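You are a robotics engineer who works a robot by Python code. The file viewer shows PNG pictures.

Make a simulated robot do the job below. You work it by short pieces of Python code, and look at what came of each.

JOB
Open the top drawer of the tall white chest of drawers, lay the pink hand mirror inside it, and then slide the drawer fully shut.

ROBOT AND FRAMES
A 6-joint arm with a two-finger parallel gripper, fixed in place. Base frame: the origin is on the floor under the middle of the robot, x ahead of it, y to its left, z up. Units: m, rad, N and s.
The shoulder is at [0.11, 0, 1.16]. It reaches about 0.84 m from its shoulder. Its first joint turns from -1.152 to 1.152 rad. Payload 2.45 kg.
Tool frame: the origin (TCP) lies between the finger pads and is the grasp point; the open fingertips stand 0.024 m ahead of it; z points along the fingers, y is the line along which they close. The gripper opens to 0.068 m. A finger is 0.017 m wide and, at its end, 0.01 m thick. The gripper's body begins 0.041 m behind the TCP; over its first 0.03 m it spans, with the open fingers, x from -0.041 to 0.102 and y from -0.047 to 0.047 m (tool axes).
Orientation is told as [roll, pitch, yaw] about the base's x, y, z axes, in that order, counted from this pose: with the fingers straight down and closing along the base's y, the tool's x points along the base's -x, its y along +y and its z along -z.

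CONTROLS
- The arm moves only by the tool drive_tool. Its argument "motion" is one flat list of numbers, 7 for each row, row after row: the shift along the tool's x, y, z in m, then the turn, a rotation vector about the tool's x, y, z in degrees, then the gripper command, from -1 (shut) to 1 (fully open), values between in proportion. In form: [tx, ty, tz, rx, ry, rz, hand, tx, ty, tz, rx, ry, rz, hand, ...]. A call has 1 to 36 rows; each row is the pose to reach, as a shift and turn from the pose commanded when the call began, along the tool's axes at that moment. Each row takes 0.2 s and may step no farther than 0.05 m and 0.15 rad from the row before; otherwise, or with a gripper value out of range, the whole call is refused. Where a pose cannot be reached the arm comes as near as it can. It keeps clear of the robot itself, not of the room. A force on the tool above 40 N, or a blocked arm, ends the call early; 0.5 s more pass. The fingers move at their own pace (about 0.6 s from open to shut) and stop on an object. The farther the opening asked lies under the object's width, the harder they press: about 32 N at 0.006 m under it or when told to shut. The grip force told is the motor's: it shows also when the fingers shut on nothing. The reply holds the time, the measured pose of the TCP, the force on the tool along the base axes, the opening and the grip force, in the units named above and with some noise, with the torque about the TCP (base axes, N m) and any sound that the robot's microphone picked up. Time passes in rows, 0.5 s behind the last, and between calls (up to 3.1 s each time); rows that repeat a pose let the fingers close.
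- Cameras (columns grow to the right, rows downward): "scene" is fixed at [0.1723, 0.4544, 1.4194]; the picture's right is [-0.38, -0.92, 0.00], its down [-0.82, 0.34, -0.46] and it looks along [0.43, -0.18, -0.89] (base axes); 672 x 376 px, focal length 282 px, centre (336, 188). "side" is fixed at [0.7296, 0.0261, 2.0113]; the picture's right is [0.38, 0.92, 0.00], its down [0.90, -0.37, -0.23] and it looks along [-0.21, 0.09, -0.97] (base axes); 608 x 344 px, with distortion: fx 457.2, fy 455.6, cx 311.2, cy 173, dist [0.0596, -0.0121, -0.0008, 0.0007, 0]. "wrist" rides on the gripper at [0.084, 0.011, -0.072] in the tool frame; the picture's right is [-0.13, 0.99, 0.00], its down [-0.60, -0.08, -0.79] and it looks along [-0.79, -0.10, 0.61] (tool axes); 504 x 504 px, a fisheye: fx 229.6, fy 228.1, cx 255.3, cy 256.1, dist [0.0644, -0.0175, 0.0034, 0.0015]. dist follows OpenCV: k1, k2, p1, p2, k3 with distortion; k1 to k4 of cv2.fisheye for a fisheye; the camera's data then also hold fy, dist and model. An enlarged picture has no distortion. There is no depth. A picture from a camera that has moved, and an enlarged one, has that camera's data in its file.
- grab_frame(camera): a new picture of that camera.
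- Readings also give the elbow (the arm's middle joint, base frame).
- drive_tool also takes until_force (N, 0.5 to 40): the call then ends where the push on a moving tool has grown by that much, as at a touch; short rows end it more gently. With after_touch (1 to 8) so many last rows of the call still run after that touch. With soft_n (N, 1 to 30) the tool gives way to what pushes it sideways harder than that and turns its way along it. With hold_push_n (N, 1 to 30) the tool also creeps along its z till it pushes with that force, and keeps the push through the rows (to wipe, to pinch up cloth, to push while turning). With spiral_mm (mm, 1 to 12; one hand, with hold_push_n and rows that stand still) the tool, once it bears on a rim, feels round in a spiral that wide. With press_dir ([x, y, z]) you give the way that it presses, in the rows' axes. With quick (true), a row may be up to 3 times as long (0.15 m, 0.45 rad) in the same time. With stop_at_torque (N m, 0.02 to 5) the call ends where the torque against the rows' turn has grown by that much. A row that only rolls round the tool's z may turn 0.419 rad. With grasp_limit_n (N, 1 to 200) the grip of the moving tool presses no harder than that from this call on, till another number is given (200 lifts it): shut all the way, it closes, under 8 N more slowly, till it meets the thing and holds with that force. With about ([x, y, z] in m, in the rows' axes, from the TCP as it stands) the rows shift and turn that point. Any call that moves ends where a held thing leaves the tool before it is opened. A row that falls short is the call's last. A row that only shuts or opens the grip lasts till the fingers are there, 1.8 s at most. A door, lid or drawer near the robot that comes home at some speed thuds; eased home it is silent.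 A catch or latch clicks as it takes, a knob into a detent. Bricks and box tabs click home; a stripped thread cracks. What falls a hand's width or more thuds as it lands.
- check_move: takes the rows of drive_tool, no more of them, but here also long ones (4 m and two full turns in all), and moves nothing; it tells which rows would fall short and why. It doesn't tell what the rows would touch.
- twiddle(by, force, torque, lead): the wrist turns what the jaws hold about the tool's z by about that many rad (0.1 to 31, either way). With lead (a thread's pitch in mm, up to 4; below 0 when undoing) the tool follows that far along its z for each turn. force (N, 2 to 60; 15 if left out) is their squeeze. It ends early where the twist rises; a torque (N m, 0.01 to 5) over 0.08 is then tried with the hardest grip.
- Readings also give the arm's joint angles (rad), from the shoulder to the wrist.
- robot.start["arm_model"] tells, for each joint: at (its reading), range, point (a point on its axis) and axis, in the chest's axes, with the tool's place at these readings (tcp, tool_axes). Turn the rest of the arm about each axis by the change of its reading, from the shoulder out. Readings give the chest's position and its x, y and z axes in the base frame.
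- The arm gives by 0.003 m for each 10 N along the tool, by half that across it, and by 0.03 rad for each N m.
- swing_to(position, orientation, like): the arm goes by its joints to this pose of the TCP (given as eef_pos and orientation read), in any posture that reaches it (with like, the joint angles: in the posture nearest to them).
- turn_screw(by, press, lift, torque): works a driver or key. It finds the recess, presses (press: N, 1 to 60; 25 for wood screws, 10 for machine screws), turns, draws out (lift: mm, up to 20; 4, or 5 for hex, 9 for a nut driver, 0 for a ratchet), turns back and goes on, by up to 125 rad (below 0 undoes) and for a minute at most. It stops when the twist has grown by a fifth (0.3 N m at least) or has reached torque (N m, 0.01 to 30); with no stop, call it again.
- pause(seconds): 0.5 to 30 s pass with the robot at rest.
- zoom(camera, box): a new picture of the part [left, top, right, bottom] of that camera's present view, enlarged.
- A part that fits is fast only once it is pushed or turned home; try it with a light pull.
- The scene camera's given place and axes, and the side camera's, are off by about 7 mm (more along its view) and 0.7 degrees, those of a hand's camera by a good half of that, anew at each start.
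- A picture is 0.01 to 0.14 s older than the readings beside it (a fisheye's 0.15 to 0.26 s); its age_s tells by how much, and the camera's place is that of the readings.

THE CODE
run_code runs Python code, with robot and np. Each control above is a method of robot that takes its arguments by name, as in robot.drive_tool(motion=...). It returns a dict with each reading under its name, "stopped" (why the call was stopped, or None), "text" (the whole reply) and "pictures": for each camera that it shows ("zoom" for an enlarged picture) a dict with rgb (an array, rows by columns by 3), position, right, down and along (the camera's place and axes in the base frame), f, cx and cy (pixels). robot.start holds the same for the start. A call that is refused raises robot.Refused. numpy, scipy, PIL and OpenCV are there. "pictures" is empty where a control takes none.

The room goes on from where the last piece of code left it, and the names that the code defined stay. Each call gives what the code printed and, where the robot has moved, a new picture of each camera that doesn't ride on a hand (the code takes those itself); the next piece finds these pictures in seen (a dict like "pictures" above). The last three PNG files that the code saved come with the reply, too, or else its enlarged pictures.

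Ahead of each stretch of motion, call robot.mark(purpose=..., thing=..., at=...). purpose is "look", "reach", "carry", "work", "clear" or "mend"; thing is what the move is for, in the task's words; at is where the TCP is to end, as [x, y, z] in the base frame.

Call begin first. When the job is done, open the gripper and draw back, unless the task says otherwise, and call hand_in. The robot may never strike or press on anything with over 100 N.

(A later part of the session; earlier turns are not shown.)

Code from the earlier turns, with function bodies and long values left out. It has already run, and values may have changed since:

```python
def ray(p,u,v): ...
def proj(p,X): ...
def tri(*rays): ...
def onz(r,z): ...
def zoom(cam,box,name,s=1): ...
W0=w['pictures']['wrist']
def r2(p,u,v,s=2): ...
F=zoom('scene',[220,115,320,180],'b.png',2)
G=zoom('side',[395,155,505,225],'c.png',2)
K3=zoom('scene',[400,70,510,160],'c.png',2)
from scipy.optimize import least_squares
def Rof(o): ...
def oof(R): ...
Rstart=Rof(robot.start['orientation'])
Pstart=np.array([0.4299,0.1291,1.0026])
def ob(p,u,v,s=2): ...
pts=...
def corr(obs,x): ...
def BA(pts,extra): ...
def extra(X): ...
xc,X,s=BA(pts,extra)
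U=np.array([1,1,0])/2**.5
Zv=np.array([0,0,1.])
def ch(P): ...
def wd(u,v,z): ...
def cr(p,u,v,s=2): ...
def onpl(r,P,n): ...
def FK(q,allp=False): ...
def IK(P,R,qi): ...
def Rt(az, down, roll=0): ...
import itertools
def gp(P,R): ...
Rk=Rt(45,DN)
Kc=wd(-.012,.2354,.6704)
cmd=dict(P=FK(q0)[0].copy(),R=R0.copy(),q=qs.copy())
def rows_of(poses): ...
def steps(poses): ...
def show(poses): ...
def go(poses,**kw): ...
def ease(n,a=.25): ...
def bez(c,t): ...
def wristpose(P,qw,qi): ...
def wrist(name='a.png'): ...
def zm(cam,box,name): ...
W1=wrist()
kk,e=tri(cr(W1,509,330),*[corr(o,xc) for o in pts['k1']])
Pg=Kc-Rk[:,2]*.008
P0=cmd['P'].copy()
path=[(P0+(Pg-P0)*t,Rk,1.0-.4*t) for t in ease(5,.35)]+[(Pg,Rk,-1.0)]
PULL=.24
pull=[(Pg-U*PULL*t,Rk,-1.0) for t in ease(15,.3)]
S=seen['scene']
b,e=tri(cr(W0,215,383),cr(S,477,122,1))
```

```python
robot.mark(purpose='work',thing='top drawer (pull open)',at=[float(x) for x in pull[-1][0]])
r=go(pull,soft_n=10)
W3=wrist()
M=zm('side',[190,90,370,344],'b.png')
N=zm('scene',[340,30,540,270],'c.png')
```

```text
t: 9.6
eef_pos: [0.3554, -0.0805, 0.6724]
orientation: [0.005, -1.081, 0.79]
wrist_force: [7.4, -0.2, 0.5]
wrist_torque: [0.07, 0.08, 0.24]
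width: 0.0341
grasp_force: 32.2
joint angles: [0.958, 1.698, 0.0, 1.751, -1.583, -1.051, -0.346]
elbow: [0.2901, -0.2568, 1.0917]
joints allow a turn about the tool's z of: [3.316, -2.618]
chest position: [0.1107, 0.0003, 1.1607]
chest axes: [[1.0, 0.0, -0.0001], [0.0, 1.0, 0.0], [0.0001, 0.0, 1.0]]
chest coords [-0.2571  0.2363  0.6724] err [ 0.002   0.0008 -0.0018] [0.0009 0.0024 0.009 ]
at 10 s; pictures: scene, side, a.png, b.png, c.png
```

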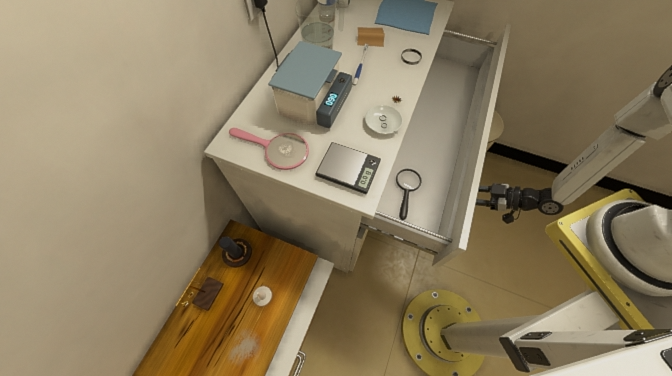

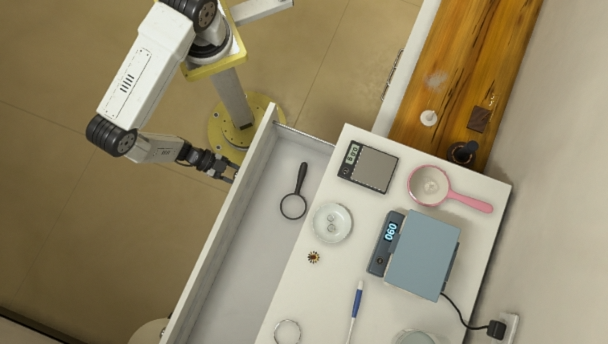

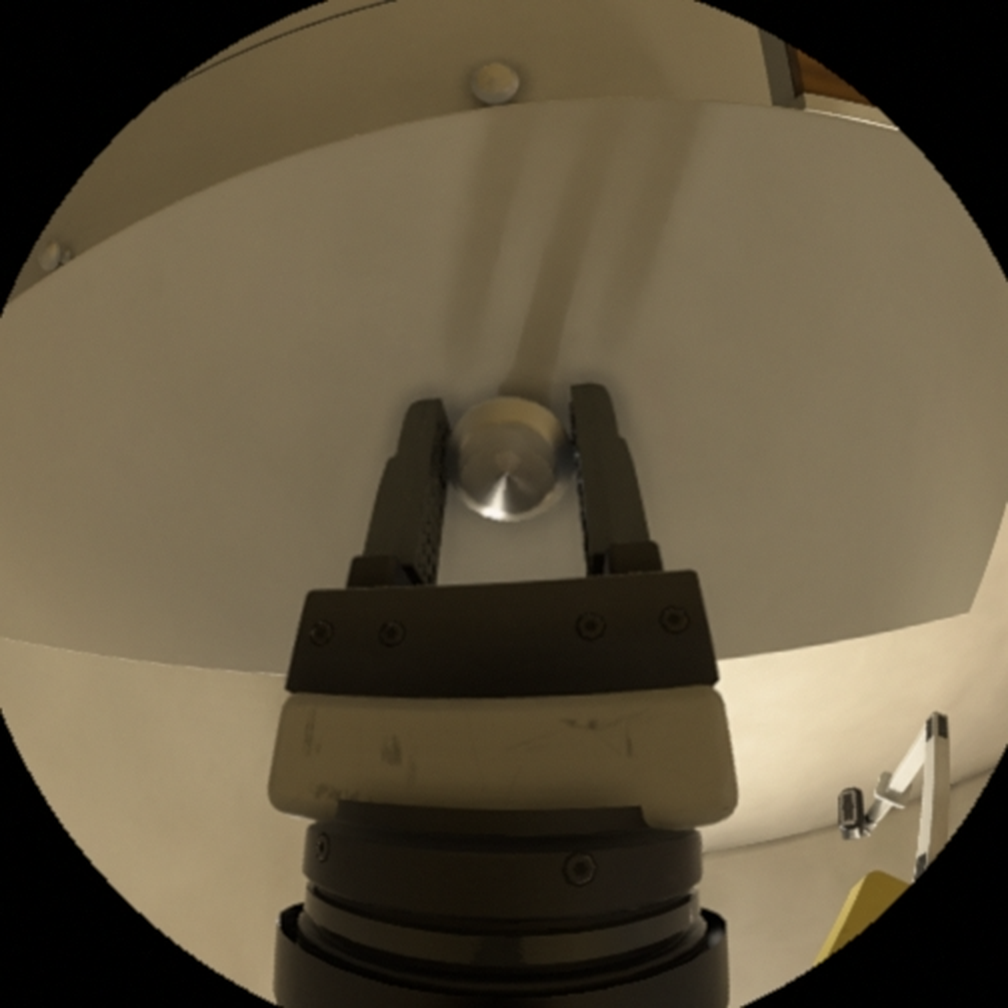

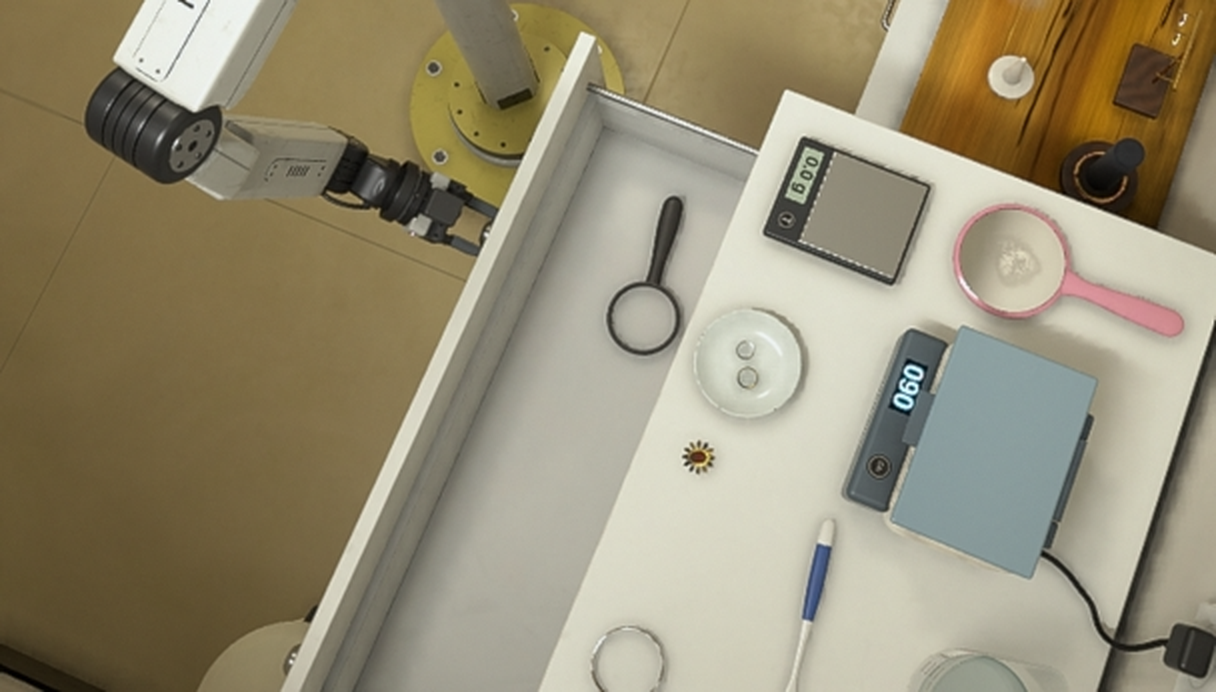

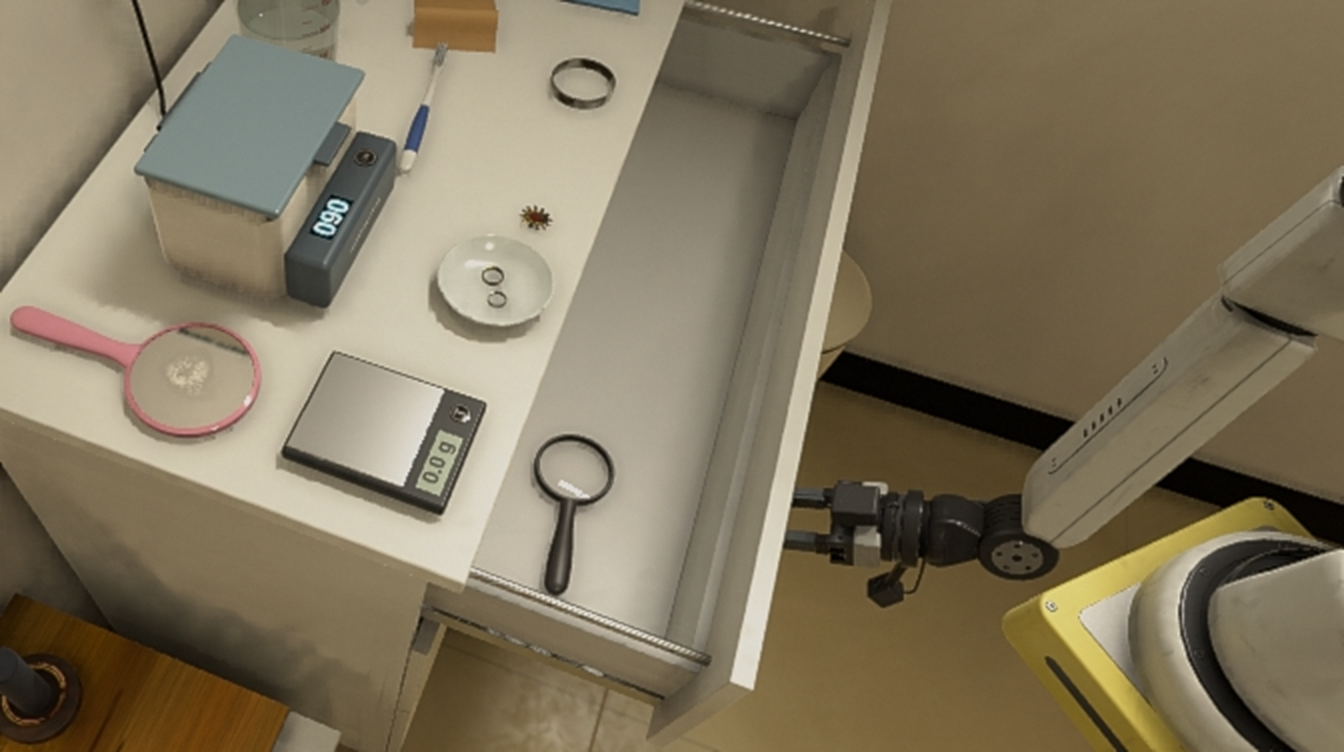

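```python
def T2(a,b): 
    P,e=tri(a,b);return ch(P),e
print('lens',T2(cr(M,643,317),cr(N,573,470)))
print('hdl end',T2(cr(M,674,201),cr(N,556,587)))
print('front top corners',T2(cr(M,582,32),cr(N,753,688)),T2(cr(M,595,37),cr(N,730,681)))
for zf in (.58,.59,.60):
    print(zf,'floor edge side',ch(onz(cr(M,603,127),zf)),ch(onz(cr(M,357,688),zf)),'scene',ch(onz(cr(N,797,120),zf)),ch(onz(cr(N,667,628),zf)))
print('lens edge',ch(onz(cr(M,630,353),.6)),ch(onz(cr(M,609,303),.6)))
for az in (-45,-35,-25):
  for v in (.40,.44,.47,.5):
    R=Rt(az,58);P=wd(-.1,v,.615)
    q,e=IK(P,R,[0,1.6,0,1.2,1,-.6,0]);a=FK(q,True)[2];print('place',az,v,q.round(2),round(e,4),ch(a[2]).round(2),ch(a[4]).round(3))
for az in (135,):
  for v in (.2,.25,.3):
    R=Rt(az,58);P=wd(-.14,v,.615)
    q,e=IK(P,R,[0,1.6,0,1.2,-2.5,-.6,0]);a=FK(q,True)[2];print('place',az,v,q.round(2),round(e,4),ch(a[2]).round(2),ch(a[4]).round(3))
```

```text
lens (array([-0.0623,  0.2485,  0.6057]), [0.0011, 0.0011])
hdl end (array([-0.0821,  0.1107,  0.6117]), [0.0004, 0.0004])
front top corners (array([-0.2248,  0.0143,  0.7741]), [0.0003, 0.0003]) (array([-0.2094,  0.0138,  0.7722]), [0.0006, 0.0006])
0.58 floor edge side [-0.2004  0.0514  0.58  ] [-0.1946  0.7386  0.58  ] scene [-0.1963  0.9244  0.58  ] [-0.1993  0.1264  0.58  ]
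0.59 floor edge side [-0.1984  0.054   0.59  ] [-0.1926  0.7364  0.59  ] scene [-0.1941  0.9102  0.59  ] [-0.197   0.1217  0.59  ]
0.6 floor edge side [-0.1964  0.0567  0.6   ] [-0.1907  0.7342  0.6   ] scene [-0.1918  0.896   0.6   ] [-0.1947  0.117   0.6   ]
lens edge [-0.0615  0.2914  0.6   ] [-0.1063  0.2477  0.6   ]
place -45 0.4 [ 0.05  1.68  0.    1.26  1.02 -0.43 -0.31] 0.0 [-0.16  0.24  1.1 ] [-0.1    0.306  0.765]
place -45 0.44 [ 0.11  1.72  0.    1.13  1.15 -0.37 -0.52] 0.0 [-0.18  0.25  1.09] [-0.1    0.346  0.765]
place -45 0.47 [ 0.15  1.76  0.    1.    1.32 -0.33 -0.75] 0.0 [-0.19  0.25  1.07] [-0.1    0.376  0.765]
place -45 0.5 [ 0.19  1.82  0.    0.85  1.58 -0.3  -1.06] 0.0 [-0.2   0.25  1.06] [-0.1    0.406  0.765]
place -35 0.4 [ 0.08  1.68  0.    1.3   0.71 -0.42 -0.2 ] 0.0 [-0.17  0.24  1.1 ] [-0.116  0.308  0.765]
place -35 0.44 [ 0.14  1.71  0.    1.17  0.8  -0.34 -0.36] 0.0 [-0.19  0.25  1.09] [-0.116  0.348  0.765]
place -35 0.47 [ 0.18  1.74  0.    1.05  0.94 -0.28 -0.55] 0.0 [-0.2   0.26  1.08] [-0.116  0.378  0.765]
place -35 0.5 [ 0.22  1.8   0.    0.9   1.22 -0.22 -0.87] 0.0 [-0.21  0.26  1.06] [-0.116  0.408  0.765]
place -25 0.4 [ 0.12  1.67  0.    1.33  0.41 -0.43 -0.11] 0.0 [-0.18  0.25  1.1 ] [-0.132  0.312  0.765]
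place -25 0.44 [ 0.18  1.7   0.    1.19  0.44 -0.33 -0.2 ] 0.0 [-0.2   0.26  1.09] [-0.132  0.352  0.765]
place -25 0.47 [ 0.22  1.74  0.    1.07  0.5  -0.25 -0.3 ] 0.0 [-0.21  0.27  1.08] [-0.132  0.382  0.765]
place -25 0.5 [ 0.25  1.78  0.    0.93  0.68 -0.16 -0.52] 0.0 [-0.22  0.27  1.07] [-0.132  0.412  0.765]
place 135 0.2 [ 0.1   1.66  0.    1.4  -2.53 -0.63  0.09] 0.0 [-0.18  0.25  1.1 ] [-0.14   0.294  0.765]
place 135 0.25 [ 0.18  1.69  0.    1.24 -2.68 -0.74  0.18] 0.0 [-0.2   0.26  1.09] [-0.14   0.344  0.765]
place 135 0.3 [ 0.24  1.75  0.    1.04 -2.78 -0.88  0.23] 0.0 [-0.21  0.27  1.08] [-0.14   0.394  0.765]
at 10 s; pictures: none, as the robot has not moved
```

```python
ZT=.796
Rm=Rt(45.8,58)
Pm=wd(.342,.0832,ZT+.0255)
Pmp=Pm+Zv*.045-U*.015
qm,e=IK(Pmp,Rm,[-.66,1.5,0,.6,.1,.4,-.2]);print(qm,e,IK(Pm,Rm,qm))
qa=IK(cmd['P'],cmd['R'],cmd['q'])[0];P0=cmd['P'].copy()
c=[P0,wd(-.30,.236,.78),wd(-.27,.23,.93),wd(-.05,.17,.95),wd(.25,.085,.94),Pmp]
ts=np.linspace(0,1,400);PP=np.array([bez(c,t) for t in ts]);sl=np.r_[0,np.cumsum(np.linalg.norm(np.diff(PP,axis=0),axis=1))];print(sl[-1]);sl/=sl[-1]
path=[(P0,cmd['R'],.55)];q=qa
for s_ in ease(23,.2):
    P=bez(c,np.interp(s_,sl,ts))
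    # forearm roll follows the swing of the first joint so that the fingers keep facing the chest
    qq=wristpose(P,q[4:],q)[0]
    for _ in range(4):
        k=np.clip((qa[0]-qq[0])/(qa[0]-qm[0]),0,1)
        qw=qa[4:]+(qm[4:]-qa[4:])*np.array([k,s_,s_])
        qq,R=wristpose(P,qw,qq)
    q=qq;path.append((P,R,.55 if s_<.5 else .3))
path[-1]=(Pmp,Rm,.3)
for P,R,g in path: print(np.degrees(oof(R)).round(0),end='')
print();show(path)
```

```text
[-0.6568  1.3748  0.      0.8211  0.1952  0.3985 -0.3016] 2.7822646421108834e-16 (array([-0.6599,  1.6086,  0.    ,  0.4912,  0.1563,  0.4928, -0.2567]), np.float64(1.8805676157495398e-16))
0.7836684134271373
[  0. -62.  45.][  1. -61.  45.][  2. -60.  44.][  3. -58.  43.][  3. -55.  45.][  3. -49.  46.][  2. -42.  47.][ -1. -35.  49.][ -4. -30.  50.][ -8. -27.  51.][-10. -25.  51.][-11. -25.  50.][-11. -26.  50.][-11. -26.  49.][ -9. -27.  48.][ -8. -27.  47.][ -6. -28.  46.][ -5. -28.  46.][ -3. -29.  46.][ -2. -29.  46.][ -1. -30.  46.][ -0. -31.  46.][ -0. -32.  46.][  0. -32.  46.]
[-0.257  0.236  0.672] [ 0.96  1.7   1.75 -1.58 -1.05 -0.34] 0.0 umax [-0.232  0.28   0.669] zmin [-0.376  0.242  0.609] 0.55
[-0.259  0.236  0.677] [ 0.96  1.68  1.77 -1.58 -1.04 -0.34] 0.0 umax [-0.233  0.28   0.673] zmin [-0.378  0.242  0.614] 0.55
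[-0.263  0.236  0.69 ] [ 0.97  1.63  1.82 -1.58 -1.02 -0.34] 0.0 umax [-0.238  0.28   0.685] zmin [-0.384  0.241  0.63 ] 0.55
[-0.268  0.236  0.713] [ 0.98  1.54  1.92 -1.58 -0.97 -0.34] 0.0 umax [-0.243  0.279  0.706] zmin [-0.391  0.241  0.658] 0.55
[-0.27   0.234  0.745] [ 0.96  1.41  2.04 -1.58 -0.91 -0.34] 0.0 umax [-0.244  0.277  0.737] zmin [-0.396  0.244  0.697] 0.55
[-0.263  0.23   0.785] [ 0.88  1.23  2.2  -1.5  -0.84 -0.34] 0.0 umax [-0.237  0.273  0.774] zmin [-0.393  0.242  0.75 ] 0.55
[-0.244  0.224  0.822] [ 0.74  1.05  2.35 -1.34 -0.76 -0.33] 0.0 umax [-0.219  0.266  0.809] zmin [-0.231  0.267  0.798] 0.55
[-0.215  0.216  0.852] [ 0.53  0.89  2.46 -1.11 -0.68 -0.33] 0.0 umax [-0.192  0.258  0.838] zmin [-0.211  0.171  0.828] 0.55
[-0.181  0.206  0.875] [ 0.29  0.75  2.52 -0.86 -0.6  -0.33] 0.0 umax [-0.154  0.228  0.974] zmin [-0.179  0.163  0.848] 0.55
[-0.143  0.195  0.892] [ 0.07  0.66  2.53 -0.61 -0.52 -0.33] 0.0 umax [-0.112  0.212  0.99 ] zmin [-0.142  0.155  0.862] 0.55
[-0.104  0.185  0.905] [-0.1   0.61  2.49 -0.41 -0.44 -0.33] 0.0 umax [-0.072  0.198  1.003] zmin [-0.102  0.145  0.873] 0.55
[-0.064  0.174  0.914] [-0.24  0.59  2.43 -0.26 -0.36 -0.32] 0.0 umax [-0.032  0.186  1.012] zmin [-0.061  0.135  0.881] 0.55
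[-0.023  0.163  0.92 ] [-0.34  0.6   2.34 -0.15 -0.29 -0.32] 0.0 umax [0.009 0.117 1.007] zmin [-0.02   0.124  0.887] 0.3
[0.018 0.152 0.923] [-0.42  0.63  2.23 -0.06 -0.21 -0.32] 0.0 umax [0.049 0.107 1.012] zmin [0.022 0.113 0.891] 0.3
[0.059 0.141 0.924] [-0.48  0.67  2.1   0.   -0.13 -0.32] 0.0 umax [0.09  0.098 1.014] zmin [0.064 0.102 0.893] 0.3
[0.101 0.131 0.924] [-0.53  0.73  1.97  0.05 -0.05 -0.31] 0.0 umax [0.131 0.09  1.015] zmin [0.105 0.09  0.893] 0.3
[0.142 0.12  0.921] [-0.57  0.8   1.82  0.1   0.03 -0.31] 0.0 umax [0.172 0.082 1.013] zmin [0.146 0.079 0.892] 0.3
[0.183 0.11  0.916] [-0.6   0.89  1.65  0.13  0.11 -0.31] 0.0 umax [0.212 0.074 1.01 ] zmin [0.188 0.068 0.888] 0.3
[0.224 0.101 0.909] [-0.62  0.99  1.47  0.15  0.19 -0.31] 0.0 umax [0.252 0.067 1.003] zmin [0.228 0.058 0.882] 0.3
[0.263 0.093 0.899] [-0.64  1.1   1.27  0.17  0.26 -0.31] 0.0 umax [0.289 0.06  0.995] zmin [0.267 0.049 0.873] 0.3
[0.292 0.087 0.888] [-0.65  1.2   1.09  0.19  0.32 -0.3 ] 0.0 umax [0.317 0.116 0.985] zmin [0.297 0.044 0.863] 0.3
[0.313 0.084 0.878] [-0.65  1.29  0.95  0.19  0.36 -0.3 ] 0.0 umax [0.336 0.114 0.975] zmin [0.317 0.04  0.852] 0.3
[0.324 0.083 0.87 ] [-0.66  1.35  0.85  0.19  0.39 -0.3 ] 0.0 umax [0.346 0.113 0.967] zmin [0.329 0.039 0.845] 0.3
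[0.327 0.083 0.866] [-0.66  1.37  0.82  0.2   0.4  -0.3 ] 0.0 umax [0.349 0.113 0.964] zmin [0.333 0.127 0.842] 0.3
(24, np.float64(0.0426), 0.1267)
every row is in reach
at 10 s; pictures: scene, side
```

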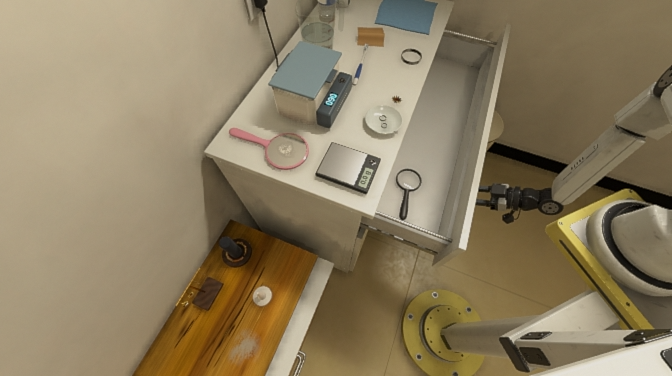

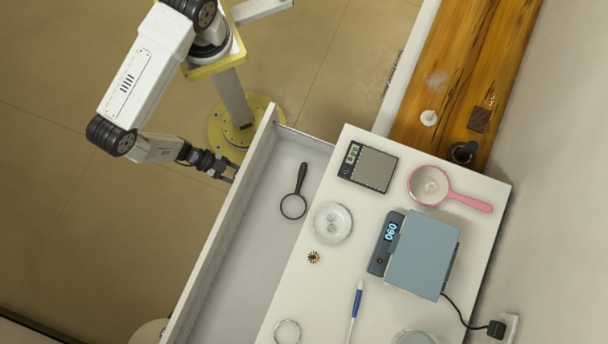

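```python
def arcpar(c):
    ts=np.linspace(0,1,400);PP=np.array([bez(c,t) for t in ts]);sl=np.r_[0,np.cumsum(np.linalg.norm(np.diff(PP,axis=0),axis=1))]
    return lambda s: bez(c,np.interp(s,sl/sl[-1],ts))
f=arcpar([P0,wd(-.32,.236,.78),wd(-.27,.235,.90),wd(-.05,.125,.92),wd(.25,.078,.92),Pmp])
path=[(P0,cmd['R'],.55)];q=qa
for s_ in ease(23,.2):
    P=f(s_)
    qq=wristpose(P,q[4:],q)[0]
    for _ in range(4):
        k=np.clip((qa[0]-qq[0])/(qa[0]-qm[0]),0,1)
        qw=qa[4:]+(qm[4:]-qa[4:])*np.array([k,s_,s_])
        qq,R=wristpose(P,qw,qq)
    q=qq;path.append((P,R,.55 if s_<.5 else .3))
path[-1]=(Pmp,Rm,.3)
show(path)
```

```text
[-0.257  0.236  0.672] [ 0.96  1.7   1.75 -1.58 -1.05 -0.34] 0.0 umax [-0.232  0.28   0.669] zmin [-0.376  0.242  0.609] 0.55
[-0.259  0.236  0.676] [ 0.96  1.68  1.77 -1.58 -1.04 -0.34] 0.0 umax [-0.234  0.28   0.672] zmin [-0.379  0.241  0.614] 0.55
[-0.266  0.236  0.689] [ 0.98  1.63  1.82 -1.58 -1.02 -0.34] 0.0 umax [-0.24   0.192  0.685] zmin [-0.386  0.239  0.629] 0.55
[-0.273  0.236  0.71 ] [ 1.    1.55  1.91 -1.58 -0.97 -0.34] 0.0 umax [-0.248  0.192  0.706] zmin [-0.396  0.237  0.655] 0.55
[-0.278  0.234  0.742] [ 0.99  1.42  2.03 -1.58 -0.91 -0.34] 0.0 umax [-0.253  0.277  0.733] zmin [-0.404  0.238  0.694] 0.55
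[-0.27   0.228  0.781] [ 0.92  1.25  2.18 -1.54 -0.84 -0.34] 0.0 umax [-0.244  0.27   0.77 ] zmin [-0.399  0.24   0.744] 0.55
[-0.248  0.219  0.815] [ 0.76  1.09  2.33 -1.36 -0.76 -0.33] 0.0 umax [-0.222  0.261  0.801] zmin [-0.235  0.261  0.789] 0.55
[-0.216  0.207  0.84 ] [ 0.53  0.93  2.44 -1.11 -0.68 -0.33] 0.0 umax [-0.193  0.249  0.824] zmin [-0.207  0.25   0.814] 0.55
[-0.181  0.195  0.859] [ 0.27  0.81  2.5  -0.83 -0.6  -0.33] 0.0 umax [-0.152  0.221  0.955] zmin [-0.18   0.152  0.833] 0.55
[-0.144  0.183  0.873] [ 0.04  0.73  2.51 -0.57 -0.52 -0.33] 0.0 umax [-0.109  0.203  0.969] zmin [-0.143  0.141  0.844] 0.55
[-0.105  0.17   0.883] [-0.15  0.68  2.47 -0.36 -0.44 -0.33] 0.0 umax [-0.068  0.187  0.979] zmin [-0.104  0.13   0.853] 0.55
[-0.065  0.158  0.891] [-0.29  0.66  2.41 -0.21 -0.36 -0.32] 0.0 umax [-0.029  0.174  0.988] zmin [-0.064  0.119  0.86 ] 0.55
[-0.025  0.147  0.897] [-0.39  0.67  2.32 -0.1  -0.29 -0.32] 0.0 umax [0.01  0.104 0.985] zmin [-0.023  0.107  0.865] 0.3
[0.015 0.136 0.901] [-0.46  0.69  2.21 -0.02 -0.21 -0.32] 0.0 umax [0.05  0.094 0.989] zmin [0.018 0.096 0.87 ] 0.3
[0.056 0.126 0.903] [-0.51  0.73  2.09  0.04 -0.13 -0.32] 0.0 umax [0.09  0.085 0.993] zmin [0.059 0.085 0.872] 0.3
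[0.096 0.116 0.904] [-0.56  0.78  1.96  0.08 -0.05 -0.31] 0.0 umax [0.13  0.077 0.994] zmin [0.1   0.075 0.874] 0.3
[0.137 0.107 0.903] [-0.59  0.84  1.81  0.12  0.03 -0.31] 0.0 umax [0.17  0.07  0.995] zmin [0.141 0.066 0.874] 0.3
[0.179 0.099 0.901] [-0.61  0.92  1.65  0.15  0.11 -0.31] 0.0 umax [0.21  0.064 0.994] zmin [0.183 0.057 0.873] 0.3
[0.22  0.092 0.897] [-0.63  1.01  1.47  0.17  0.19 -0.31] 0.0 umax [0.249 0.059 0.991] zmin [0.224 0.049 0.87 ] 0.3
[0.259 0.087 0.89 ] [-0.65  1.11  1.27  0.18  0.26 -0.31] 0.0 umax [0.287 0.055 0.986] zmin [0.263 0.043 0.864] 0.3
[0.29  0.084 0.883] [-0.65  1.21  1.1   0.19  0.32 -0.3 ] 0.0 umax [0.315 0.113 0.979] zmin [0.294 0.04  0.857] 0.3
[0.311 0.083 0.875] [-0.66  1.3   0.95  0.19  0.36 -0.3 ] 0.0 umax [0.335 0.112 0.972] zmin [0.316 0.039 0.85 ] 0.3
[0.323 0.083 0.869] [-0.66  1.35  0.85  0.2   0.39 -0.3 ] 0.0 umax [0.346 0.113 0.966] zmin [0.328 0.039 0.844] 0.3
[0.327 0.083 0.866] [-0.66  1.37  0.82  0.2   0.4  -0.3 ] 0.0 umax [0.349 0.113 0.964] zmin [0.333 0.127 0.842] 0.3
(24, np.float64(0.042), 0.1368)
every row is in reach
at 10 s; pictures: scene, side
```

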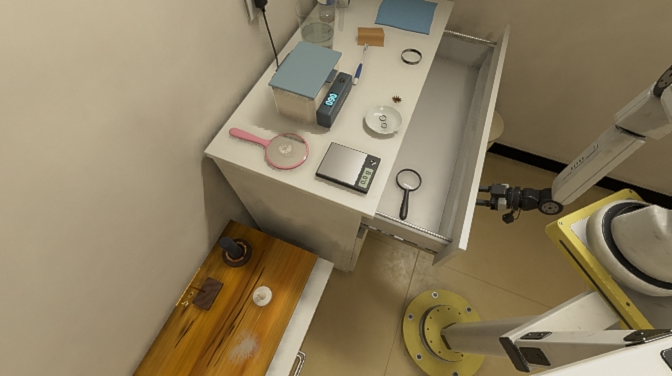

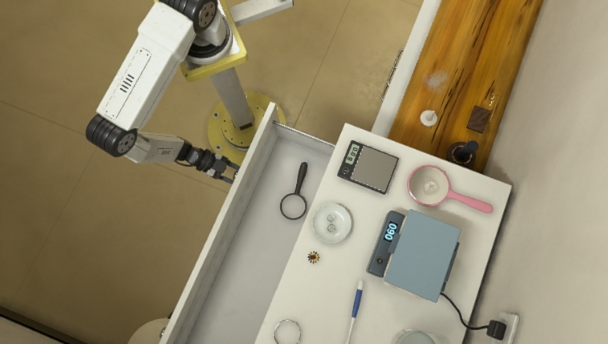

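```python
robot.mark(purpose='clear',thing='knob of the top drawer',at=[float(x) for x in P0])
r=go(path[:1])
if r['width']>.042:
    robot.mark(purpose='reach',thing='pink hand mirror',at=[float(x) for x in Pm])
    r=go(path[1:])
W4=wrist()
M=zm('side',[385,140,525,240],'b.png')
N=zm('scene',[200,75,340,185],'c.png')
```

```text
t: 11.1
eef_pos: [0.3552, -0.0802, 0.6724]
orientation: [0.006, -1.08, 0.788]
wrist_force: [-0.6, -0.1, -0.6]
mean force: [0.6, -0.04, -0.06]
wrist_torque: [-0.01, 0.01, 0.02]
width: 0.0523
grasp_force: 0.0
joint angles: [0.958, 1.698, 0.0, 1.751, -1.583, -1.051, -0.346]
elbow: [0.2861, -0.256, 1.0919]
joints allow a turn about the tool's z of: [3.316, -2.618]
chest position: [0.1106, 0.0003, 1.1607]
chest axes: [[1.0, 0.0, 0.0], [0.0, 1.0, 0.0], [0.0, 0.0, 1.0]]
chest coords [-0.257   0.2359  0.6724] err [-0.0002  0.0003  0.    ] [-0.0004  0.001  -0.0011]
t: 16.5
eef_pos: [0.6618, 0.4376, 0.8667]
orientation: [0.001, -0.559, 0.794]
wrist_force: [-0.9, -0.2, -0.3]
wrist_torque: [-0.01, 0.0, -0.03]
width: 0.0439
grasp_force: 0.0
joint angles: [-0.653, 1.375, 0.0, 0.817, 0.19, 0.401, -0.297]
elbow: [0.3589, 0.1913, 1.192]
joints allow a turn about the tool's z of: [3.316, -2.618]
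chest position: [0.1106, 0.0003, 1.1607]
chest axes: [[1.0, 0.0, 0.0], [0.0, 1.0, 0.0], [0.0, 0.0, 1.0]]
chest coords [0.3259 0.0866 0.8667] err [ 0.0016 -0.0032  0.0002] [ 0.0009  0.0003 -0.0048]
at 17 s; pictures: scene, side, a.png, b.png, c.png
```

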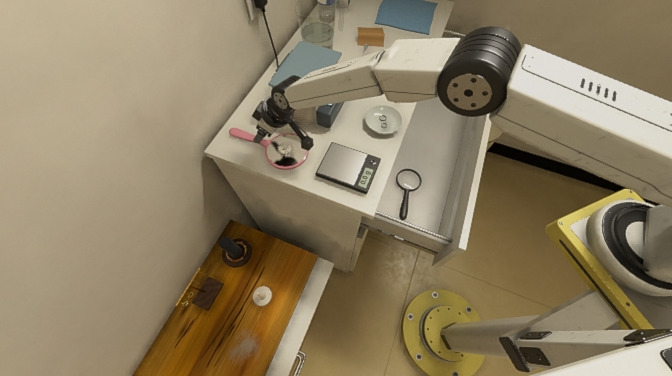

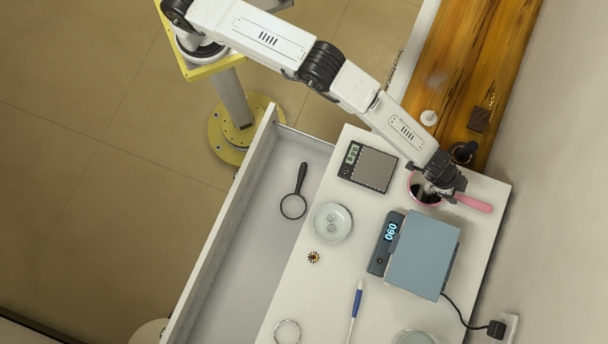

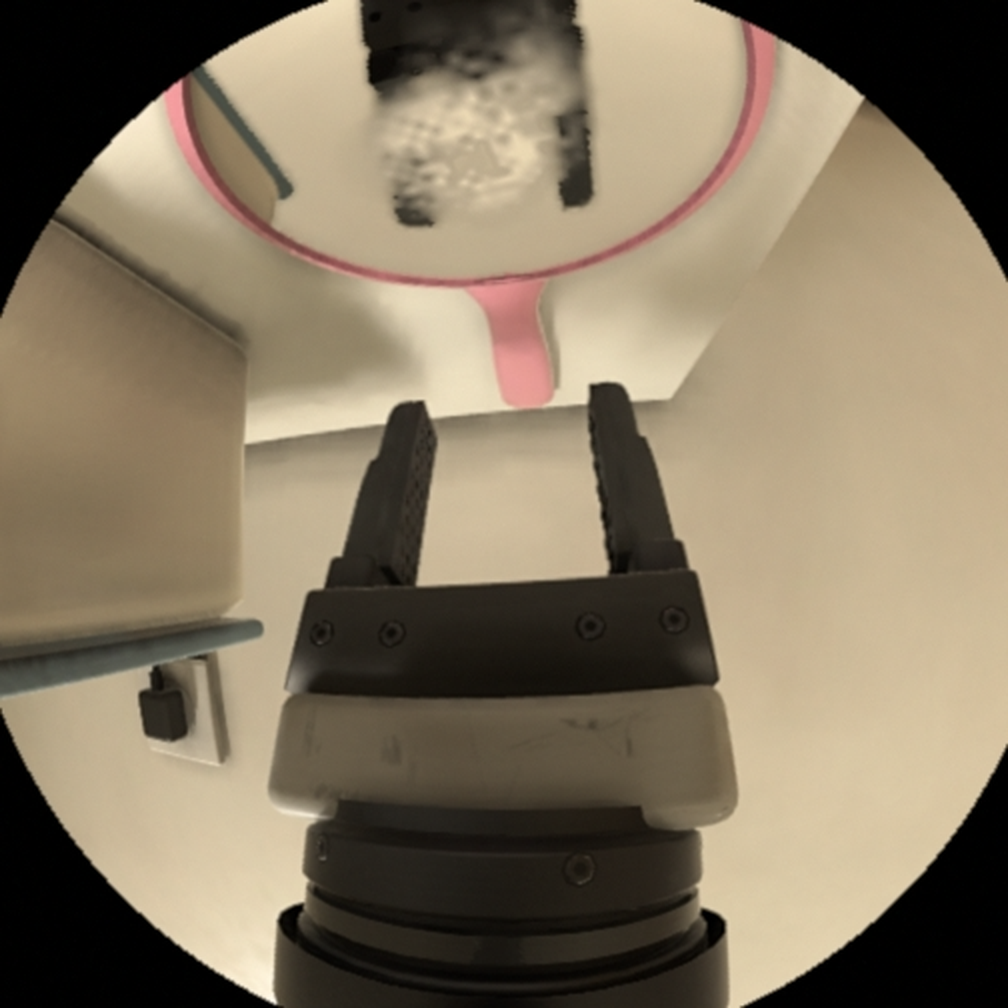

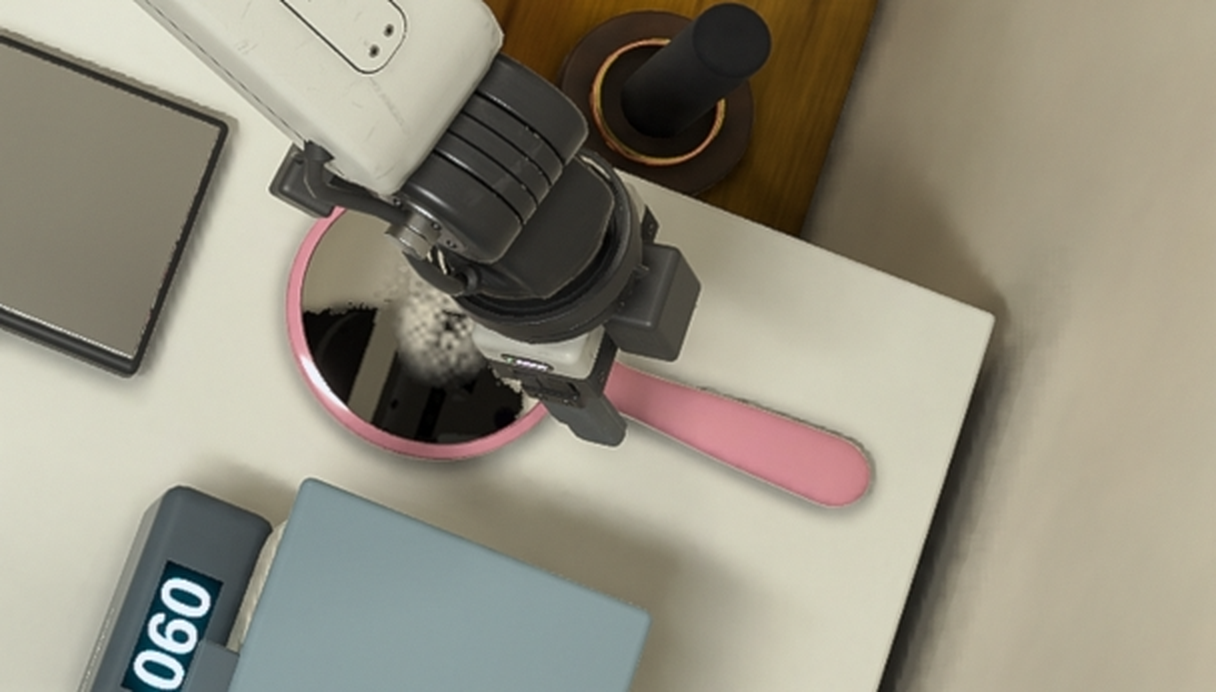

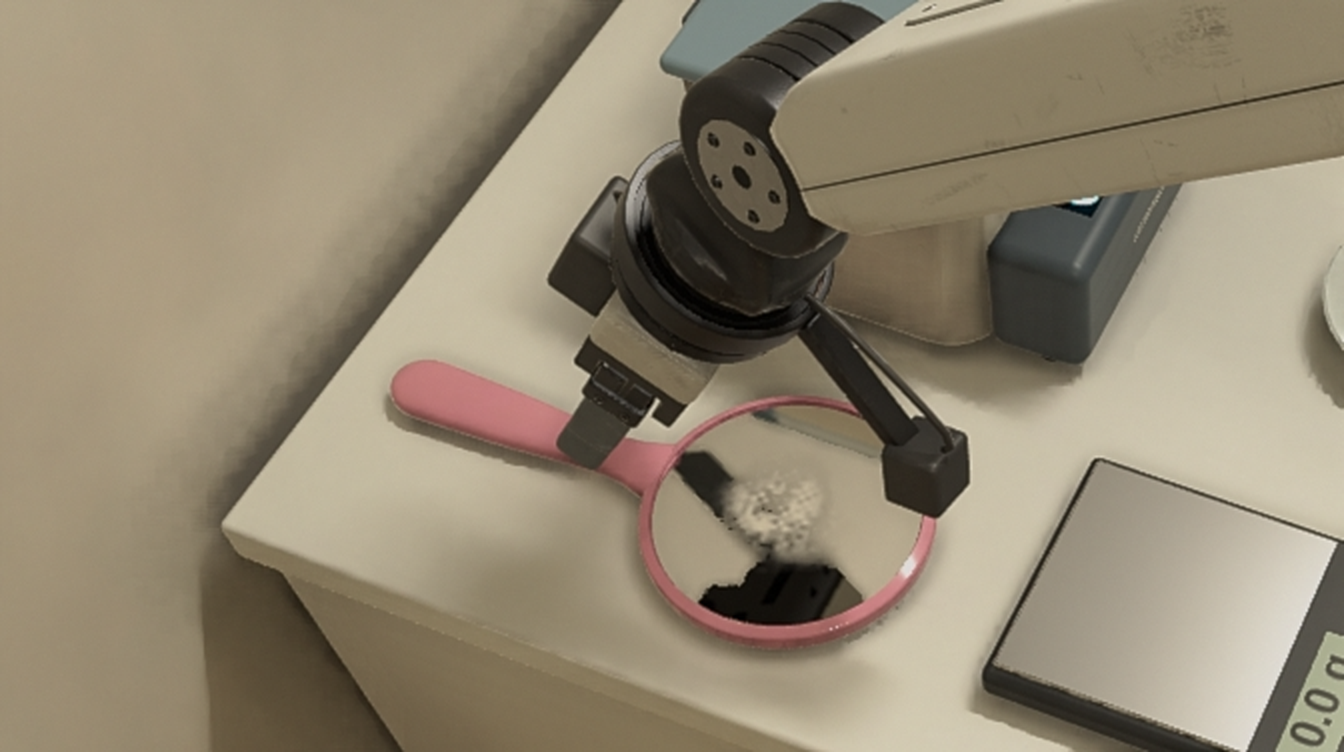

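```python
L=zm('wrist',[210,105,350,245],'a.png')
print('corner',T2(cr(W4,670,399),cr(G,1207,303)),T2(cr(W4,670,399),cr(N,222,523)))
print('root',T2(cr(W4,506,281),cr(G,604,380)),T2(cr(W4,506,281),cr(F,645,332)))
print('tip',T2(cr(W4,527,408),cr(G,1028,540)))
for uv in [(485,312),(538,308),(503,398),(553,394)]: print(ch(onz(cr(W4,*uv),.803)))
print('cam corner',ch(tri(cr(N,935,517),cr(M,270,190))[0]))
```

```text
corner (array([0.4756, 0.0009, 0.7987]), [0.0018, 0.0018]) (array([0.4784, 0.0007, 0.7962]), [0.0015, 0.0015])
root (array([0.3278, 0.0849, 0.809 ]), [0.0002, 0.0002]) (array([0.3298, 0.0837, 0.8063]), [0.0017, 0.0017])
tip (array([0.4463, 0.0851, 0.8086]), [0.0019, 0.0019])
[0.3538 0.0944 0.803 ]
[0.3548 0.0765 0.803 ]
[0.441  0.0987 0.803 ]
[0.4416 0.0728 0.803 ]
cam corner [0.1956 0.075  0.8562]
at 17 s; pictures: a.png
```

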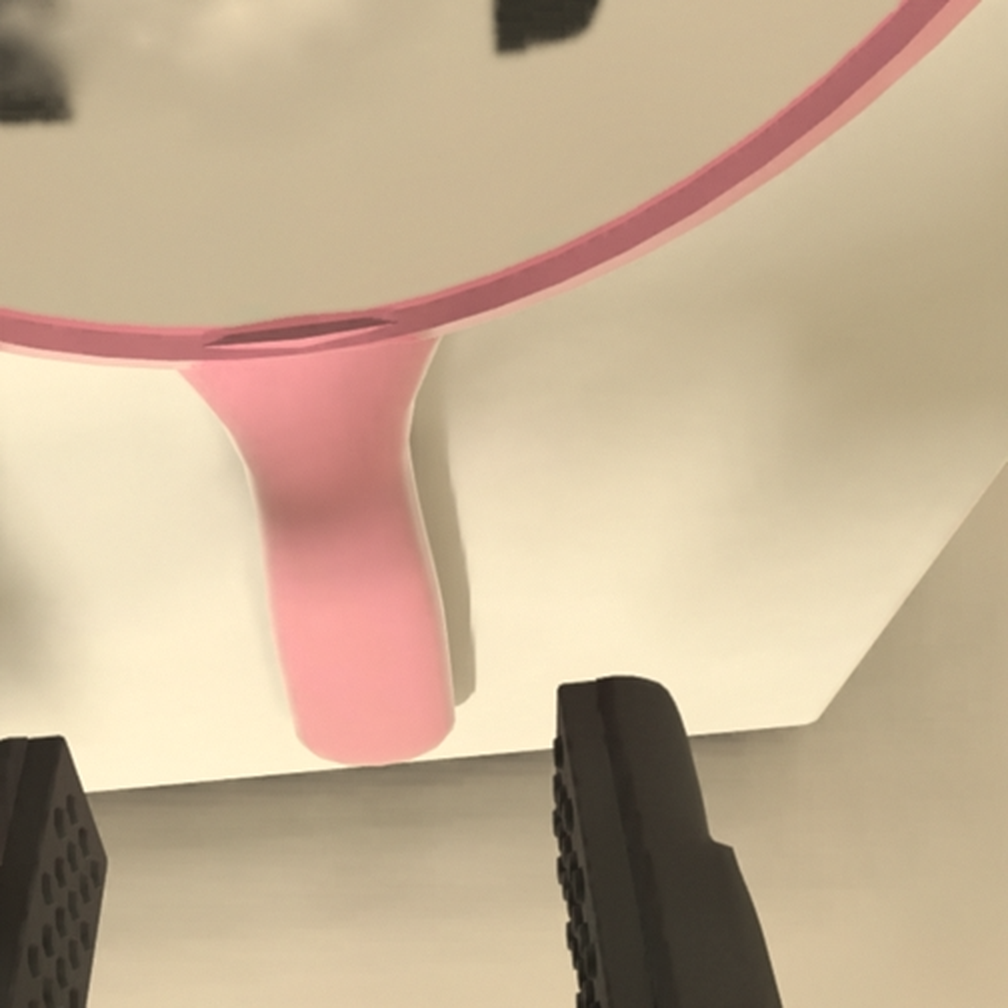

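```python
Pn,Rn=np.array(r['eef_pos']),Rof(r['orientation'])
CA=np.array([[-.128,.992,0],[-.604,-.078,-.793],[-.787,-.101,.609]]).T
obsb=[(Pstart,Rstart,[cr(K3,*uv) for uv in [(814,592),(890,622),(1000,612),(1020,490),(915,505),(836,476)]]),(Pn,Rn,[cr(N,*uv) for uv in [(935,517),(886,497),(883,455),(968,437),(970,482),(930,478)]])]
sg=np.array(list(itertools.product((-1,1),repeat=3)))
def box(x): return x[:3]+(sg*x[3:])@CA.T
def res(x):
    o_=[]
    for P,R,rs in obsb:
        Cn=P+box(x)@R.T
        for o,d in rs:
            e=np.cross(Cn-o,d);o_+=list(e[np.linalg.norm(e,axis=1).argmin()])
    return np.r_[o_,.5*(CA[:,:2].T@(x[:3]-[.084,.011,-.072]))]
s=least_squares(res,[.094,.012,-.08,.012,.012,.012]);print(s.x,np.abs(s.fun).max())
HB=box(s.x)
for dn in (58,60):
    R=Rt(45.3,dn);P=wd(.342,.0852,.8215)
    print(dn,np.array([ch(P+R@h) for h in HB]).min(0),np.array([ch(P+R@h) for h in HB]).max(0),IK(P,R,qm))
```

```text
[ 0.0953  0.0145 -0.083   0.0101  0.0106  0.0106] 0.0017659179121996826
58 [0.2046 0.0594 0.8291] [0.2296 0.0832 0.8536] (array([-0.658 ,  1.6099,  0.    ,  0.4886,  0.1485,  0.4932, -0.2439]), np.float64(2.39778728787008e-16))
60 [0.205  0.0594 0.8332] [0.2307 0.0832 0.8583] (array([-0.6591,  1.6513,  0.    ,  0.3955,  0.1202,  0.5782, -0.2151]), np.float64(3.105472734717835e-16))
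at 17 s; pictures: none, as the robot has not moved
```

```python
P0=cmd['P'].copy();P1=wd(.343,.0825,.829)
path=[(bez([P0,P1+Zv*.015,P1],t),Rm,.3-.2*t) for t in ease(4,.35)]
robot.mark(purpose='reach',thing='pink hand mirror',at=[float(x) for x in wd(.343,.084,.821)])
r=go(path)
if r['stopped'] is None:
    r=go([(P1-Zv*.002*i,Rm,.1) for i in range(1,7)],until_force=2.5)
W5=wrist()
N=zm('scene',[200,85,340,195],'c.png')
```

```text
t: 17.8
eef_pos: [0.6731, 0.4492, 0.8295]
orientation: [0.001, -0.559, 0.794]
wrist_force: [0.5, -0.4, -0.9]
wrist_torque: [-0.01, 0.02, 0.02]
width: 0.0382
grasp_force: 0.0
joint angles: [-0.656, 1.581, 0.0, 0.517, 0.154, 0.494, -0.251]
elbow: [0.3606, 0.1924, 1.1293]
joints allow a turn about the tool's z of: [3.142, -2.793]
chest position: [0.1106, 0.0003, 1.1607]
chest axes: [[1.0, 0.0, 0.0], [0.0, 1.0, 0.0], [0.0, 0.0, 1.0]]
chest coords [0.3421 0.0864 0.8295] err [ 0.0021 -0.0034  0.0005] [ 0.0009  0.0003 -0.0048]
t: 19.1
eef_pos: [0.6741, 0.4496, 0.8252]
orientation: [0.0, -0.556, 0.796]
wrist_force: [-0.5, -2.2, 0.7]
wrist_torque: [-0.01, 0.0, -0.01]
width: 0.0381
grasp_force: 0.0
joint angles: [-0.656, 1.6, 0.0, 0.492, 0.152, 0.499, -0.25]
elbow: [0.3569, 0.193, 1.1221]
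joints allow a turn about the tool's z of: [3.142, -2.793]
chest position: [0.1106, 0.0003, 1.1607]
chest axes: [[1.0, 0.0, 0.0], [0.0, 1.0, 0.0], [0.0, 0.0, 1.0]]
stopped in row 4: the force on the tool changed by as much as was asked; the commanded pose now lies on the row's line, as far along as the tool got
chest coords [0.3431 0.0868 0.8252] err [ 0.0031 -0.003   0.0082] [-0.0018  0.0017 -0.0034]
at 19 s; pictures: scene, side, a.png, c.png
```

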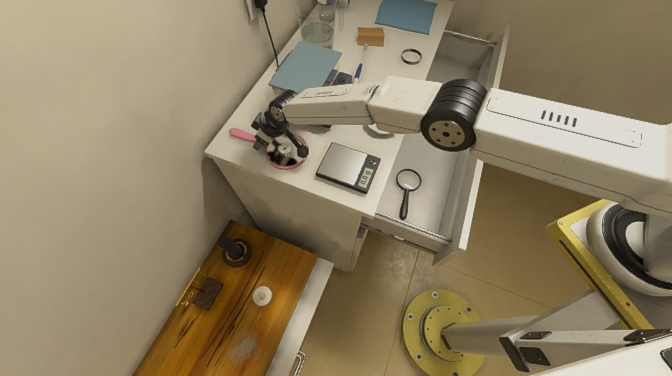

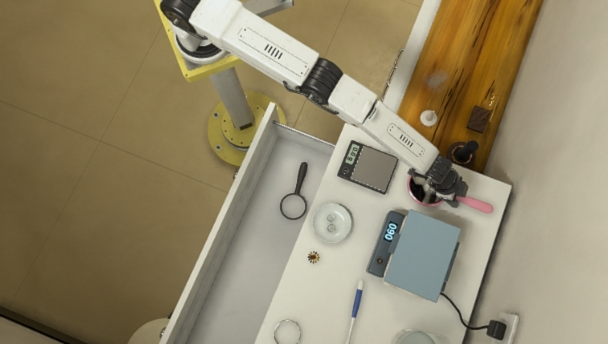

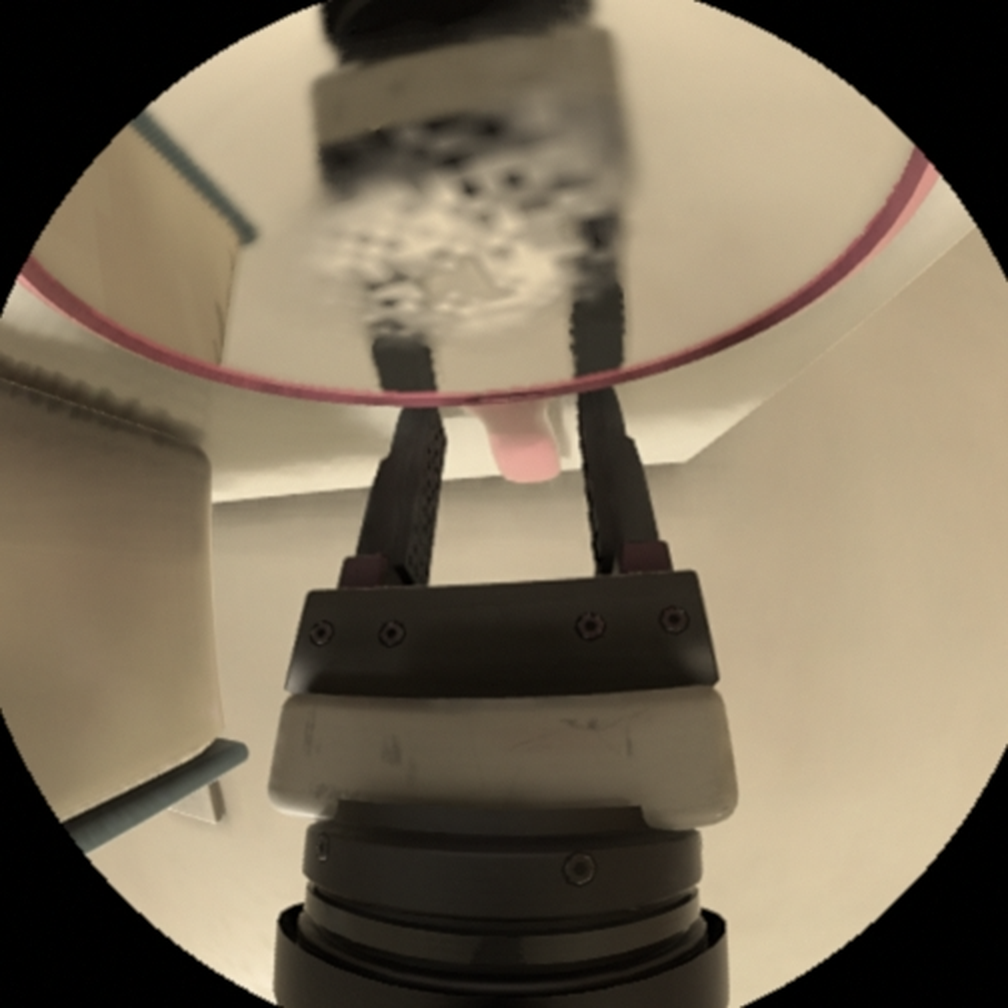

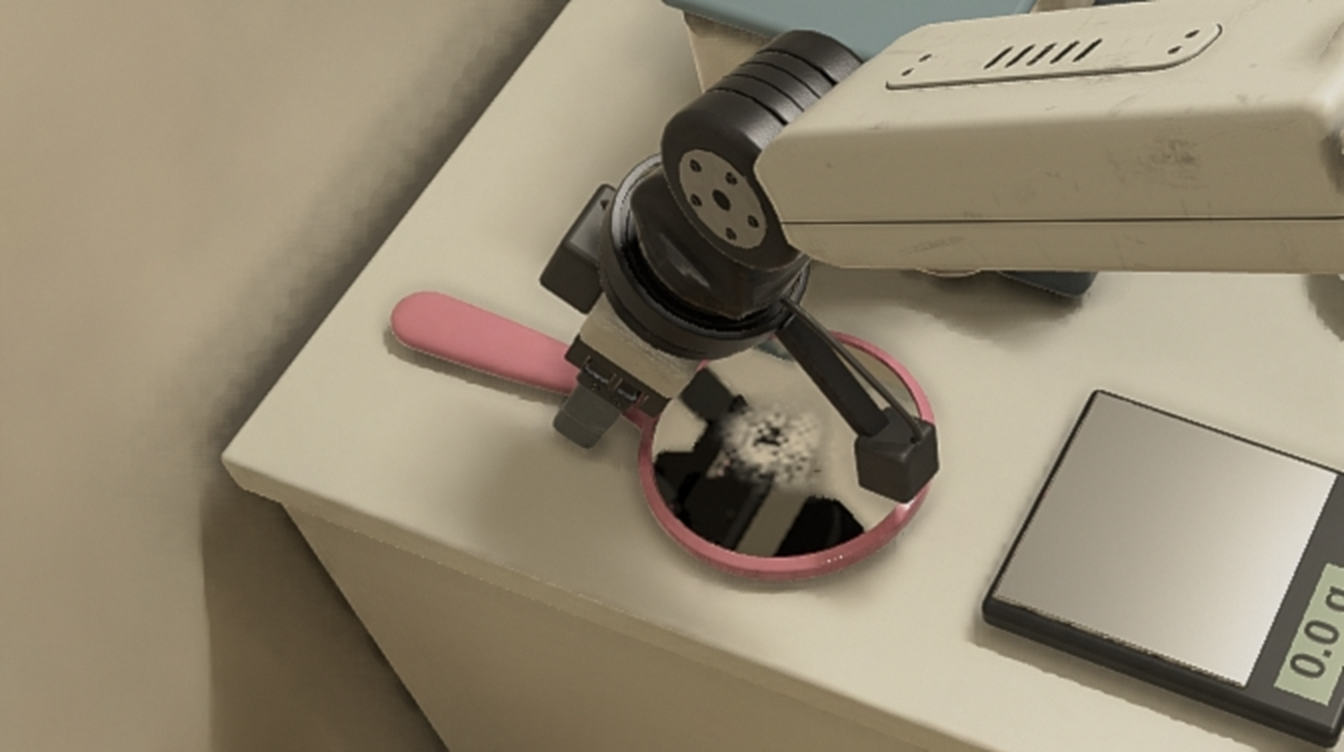

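```python
print('corner',T2(cr(W5,686,462),cr(G,1207,303)),'root',T2(cr(W5,508,402),cr(G,604,380)))
cmd['P']=wd(.343,.0825,.8252);cmd['R']=Rm.copy()
r=go([(cmd['P']+Zv*.0003,Rm,-1.0)])
Pgrasp=np.array(r['eef_pos']);Rgrasp=Rof(r['orientation'])
W6=wrist()
L6=zm('wrist',[190,160,330,300],'b.png')
N=zm('scene',[200,85,340,195],'c.png')
```

```text
corner (array([0.4757, 0.0004, 0.7984]), [0.0014, 0.0014]) root (array([0.3278, 0.0845, 0.8097]), [0.0008, 0.0008])
t: 19.9
eef_pos: [0.6741, 0.4496, 0.8254]
orientation: [0.0, -0.556, 0.792]
wrist_force: [-0.2, 0.6, 1.0]
wrist_torque: [0.01, 0.0, -0.02]
width: 0.0186
grasp_force: 32.1
joint angles: [-0.656, 1.6, 0.0, 0.494, 0.15, 0.499, -0.248]
elbow: [0.3569, 0.193, 1.1221]
joints allow a turn about the tool's z of: [3.142, -2.793]
chest position: [0.1106, 0.0003, 1.1607]
chest axes: [[1.0, 0.0, 0.0], [0.0, 1.0, 0.0], [0.0, 0.0, 1.0]]
chest coords [0.3431 0.0868 0.8254] err [ 0.0031 -0.003  -0.0001] [-0.0018  0.0018 -0.0074]
at 20 s; pictures: scene, side, a.png, b.png, c.png
```

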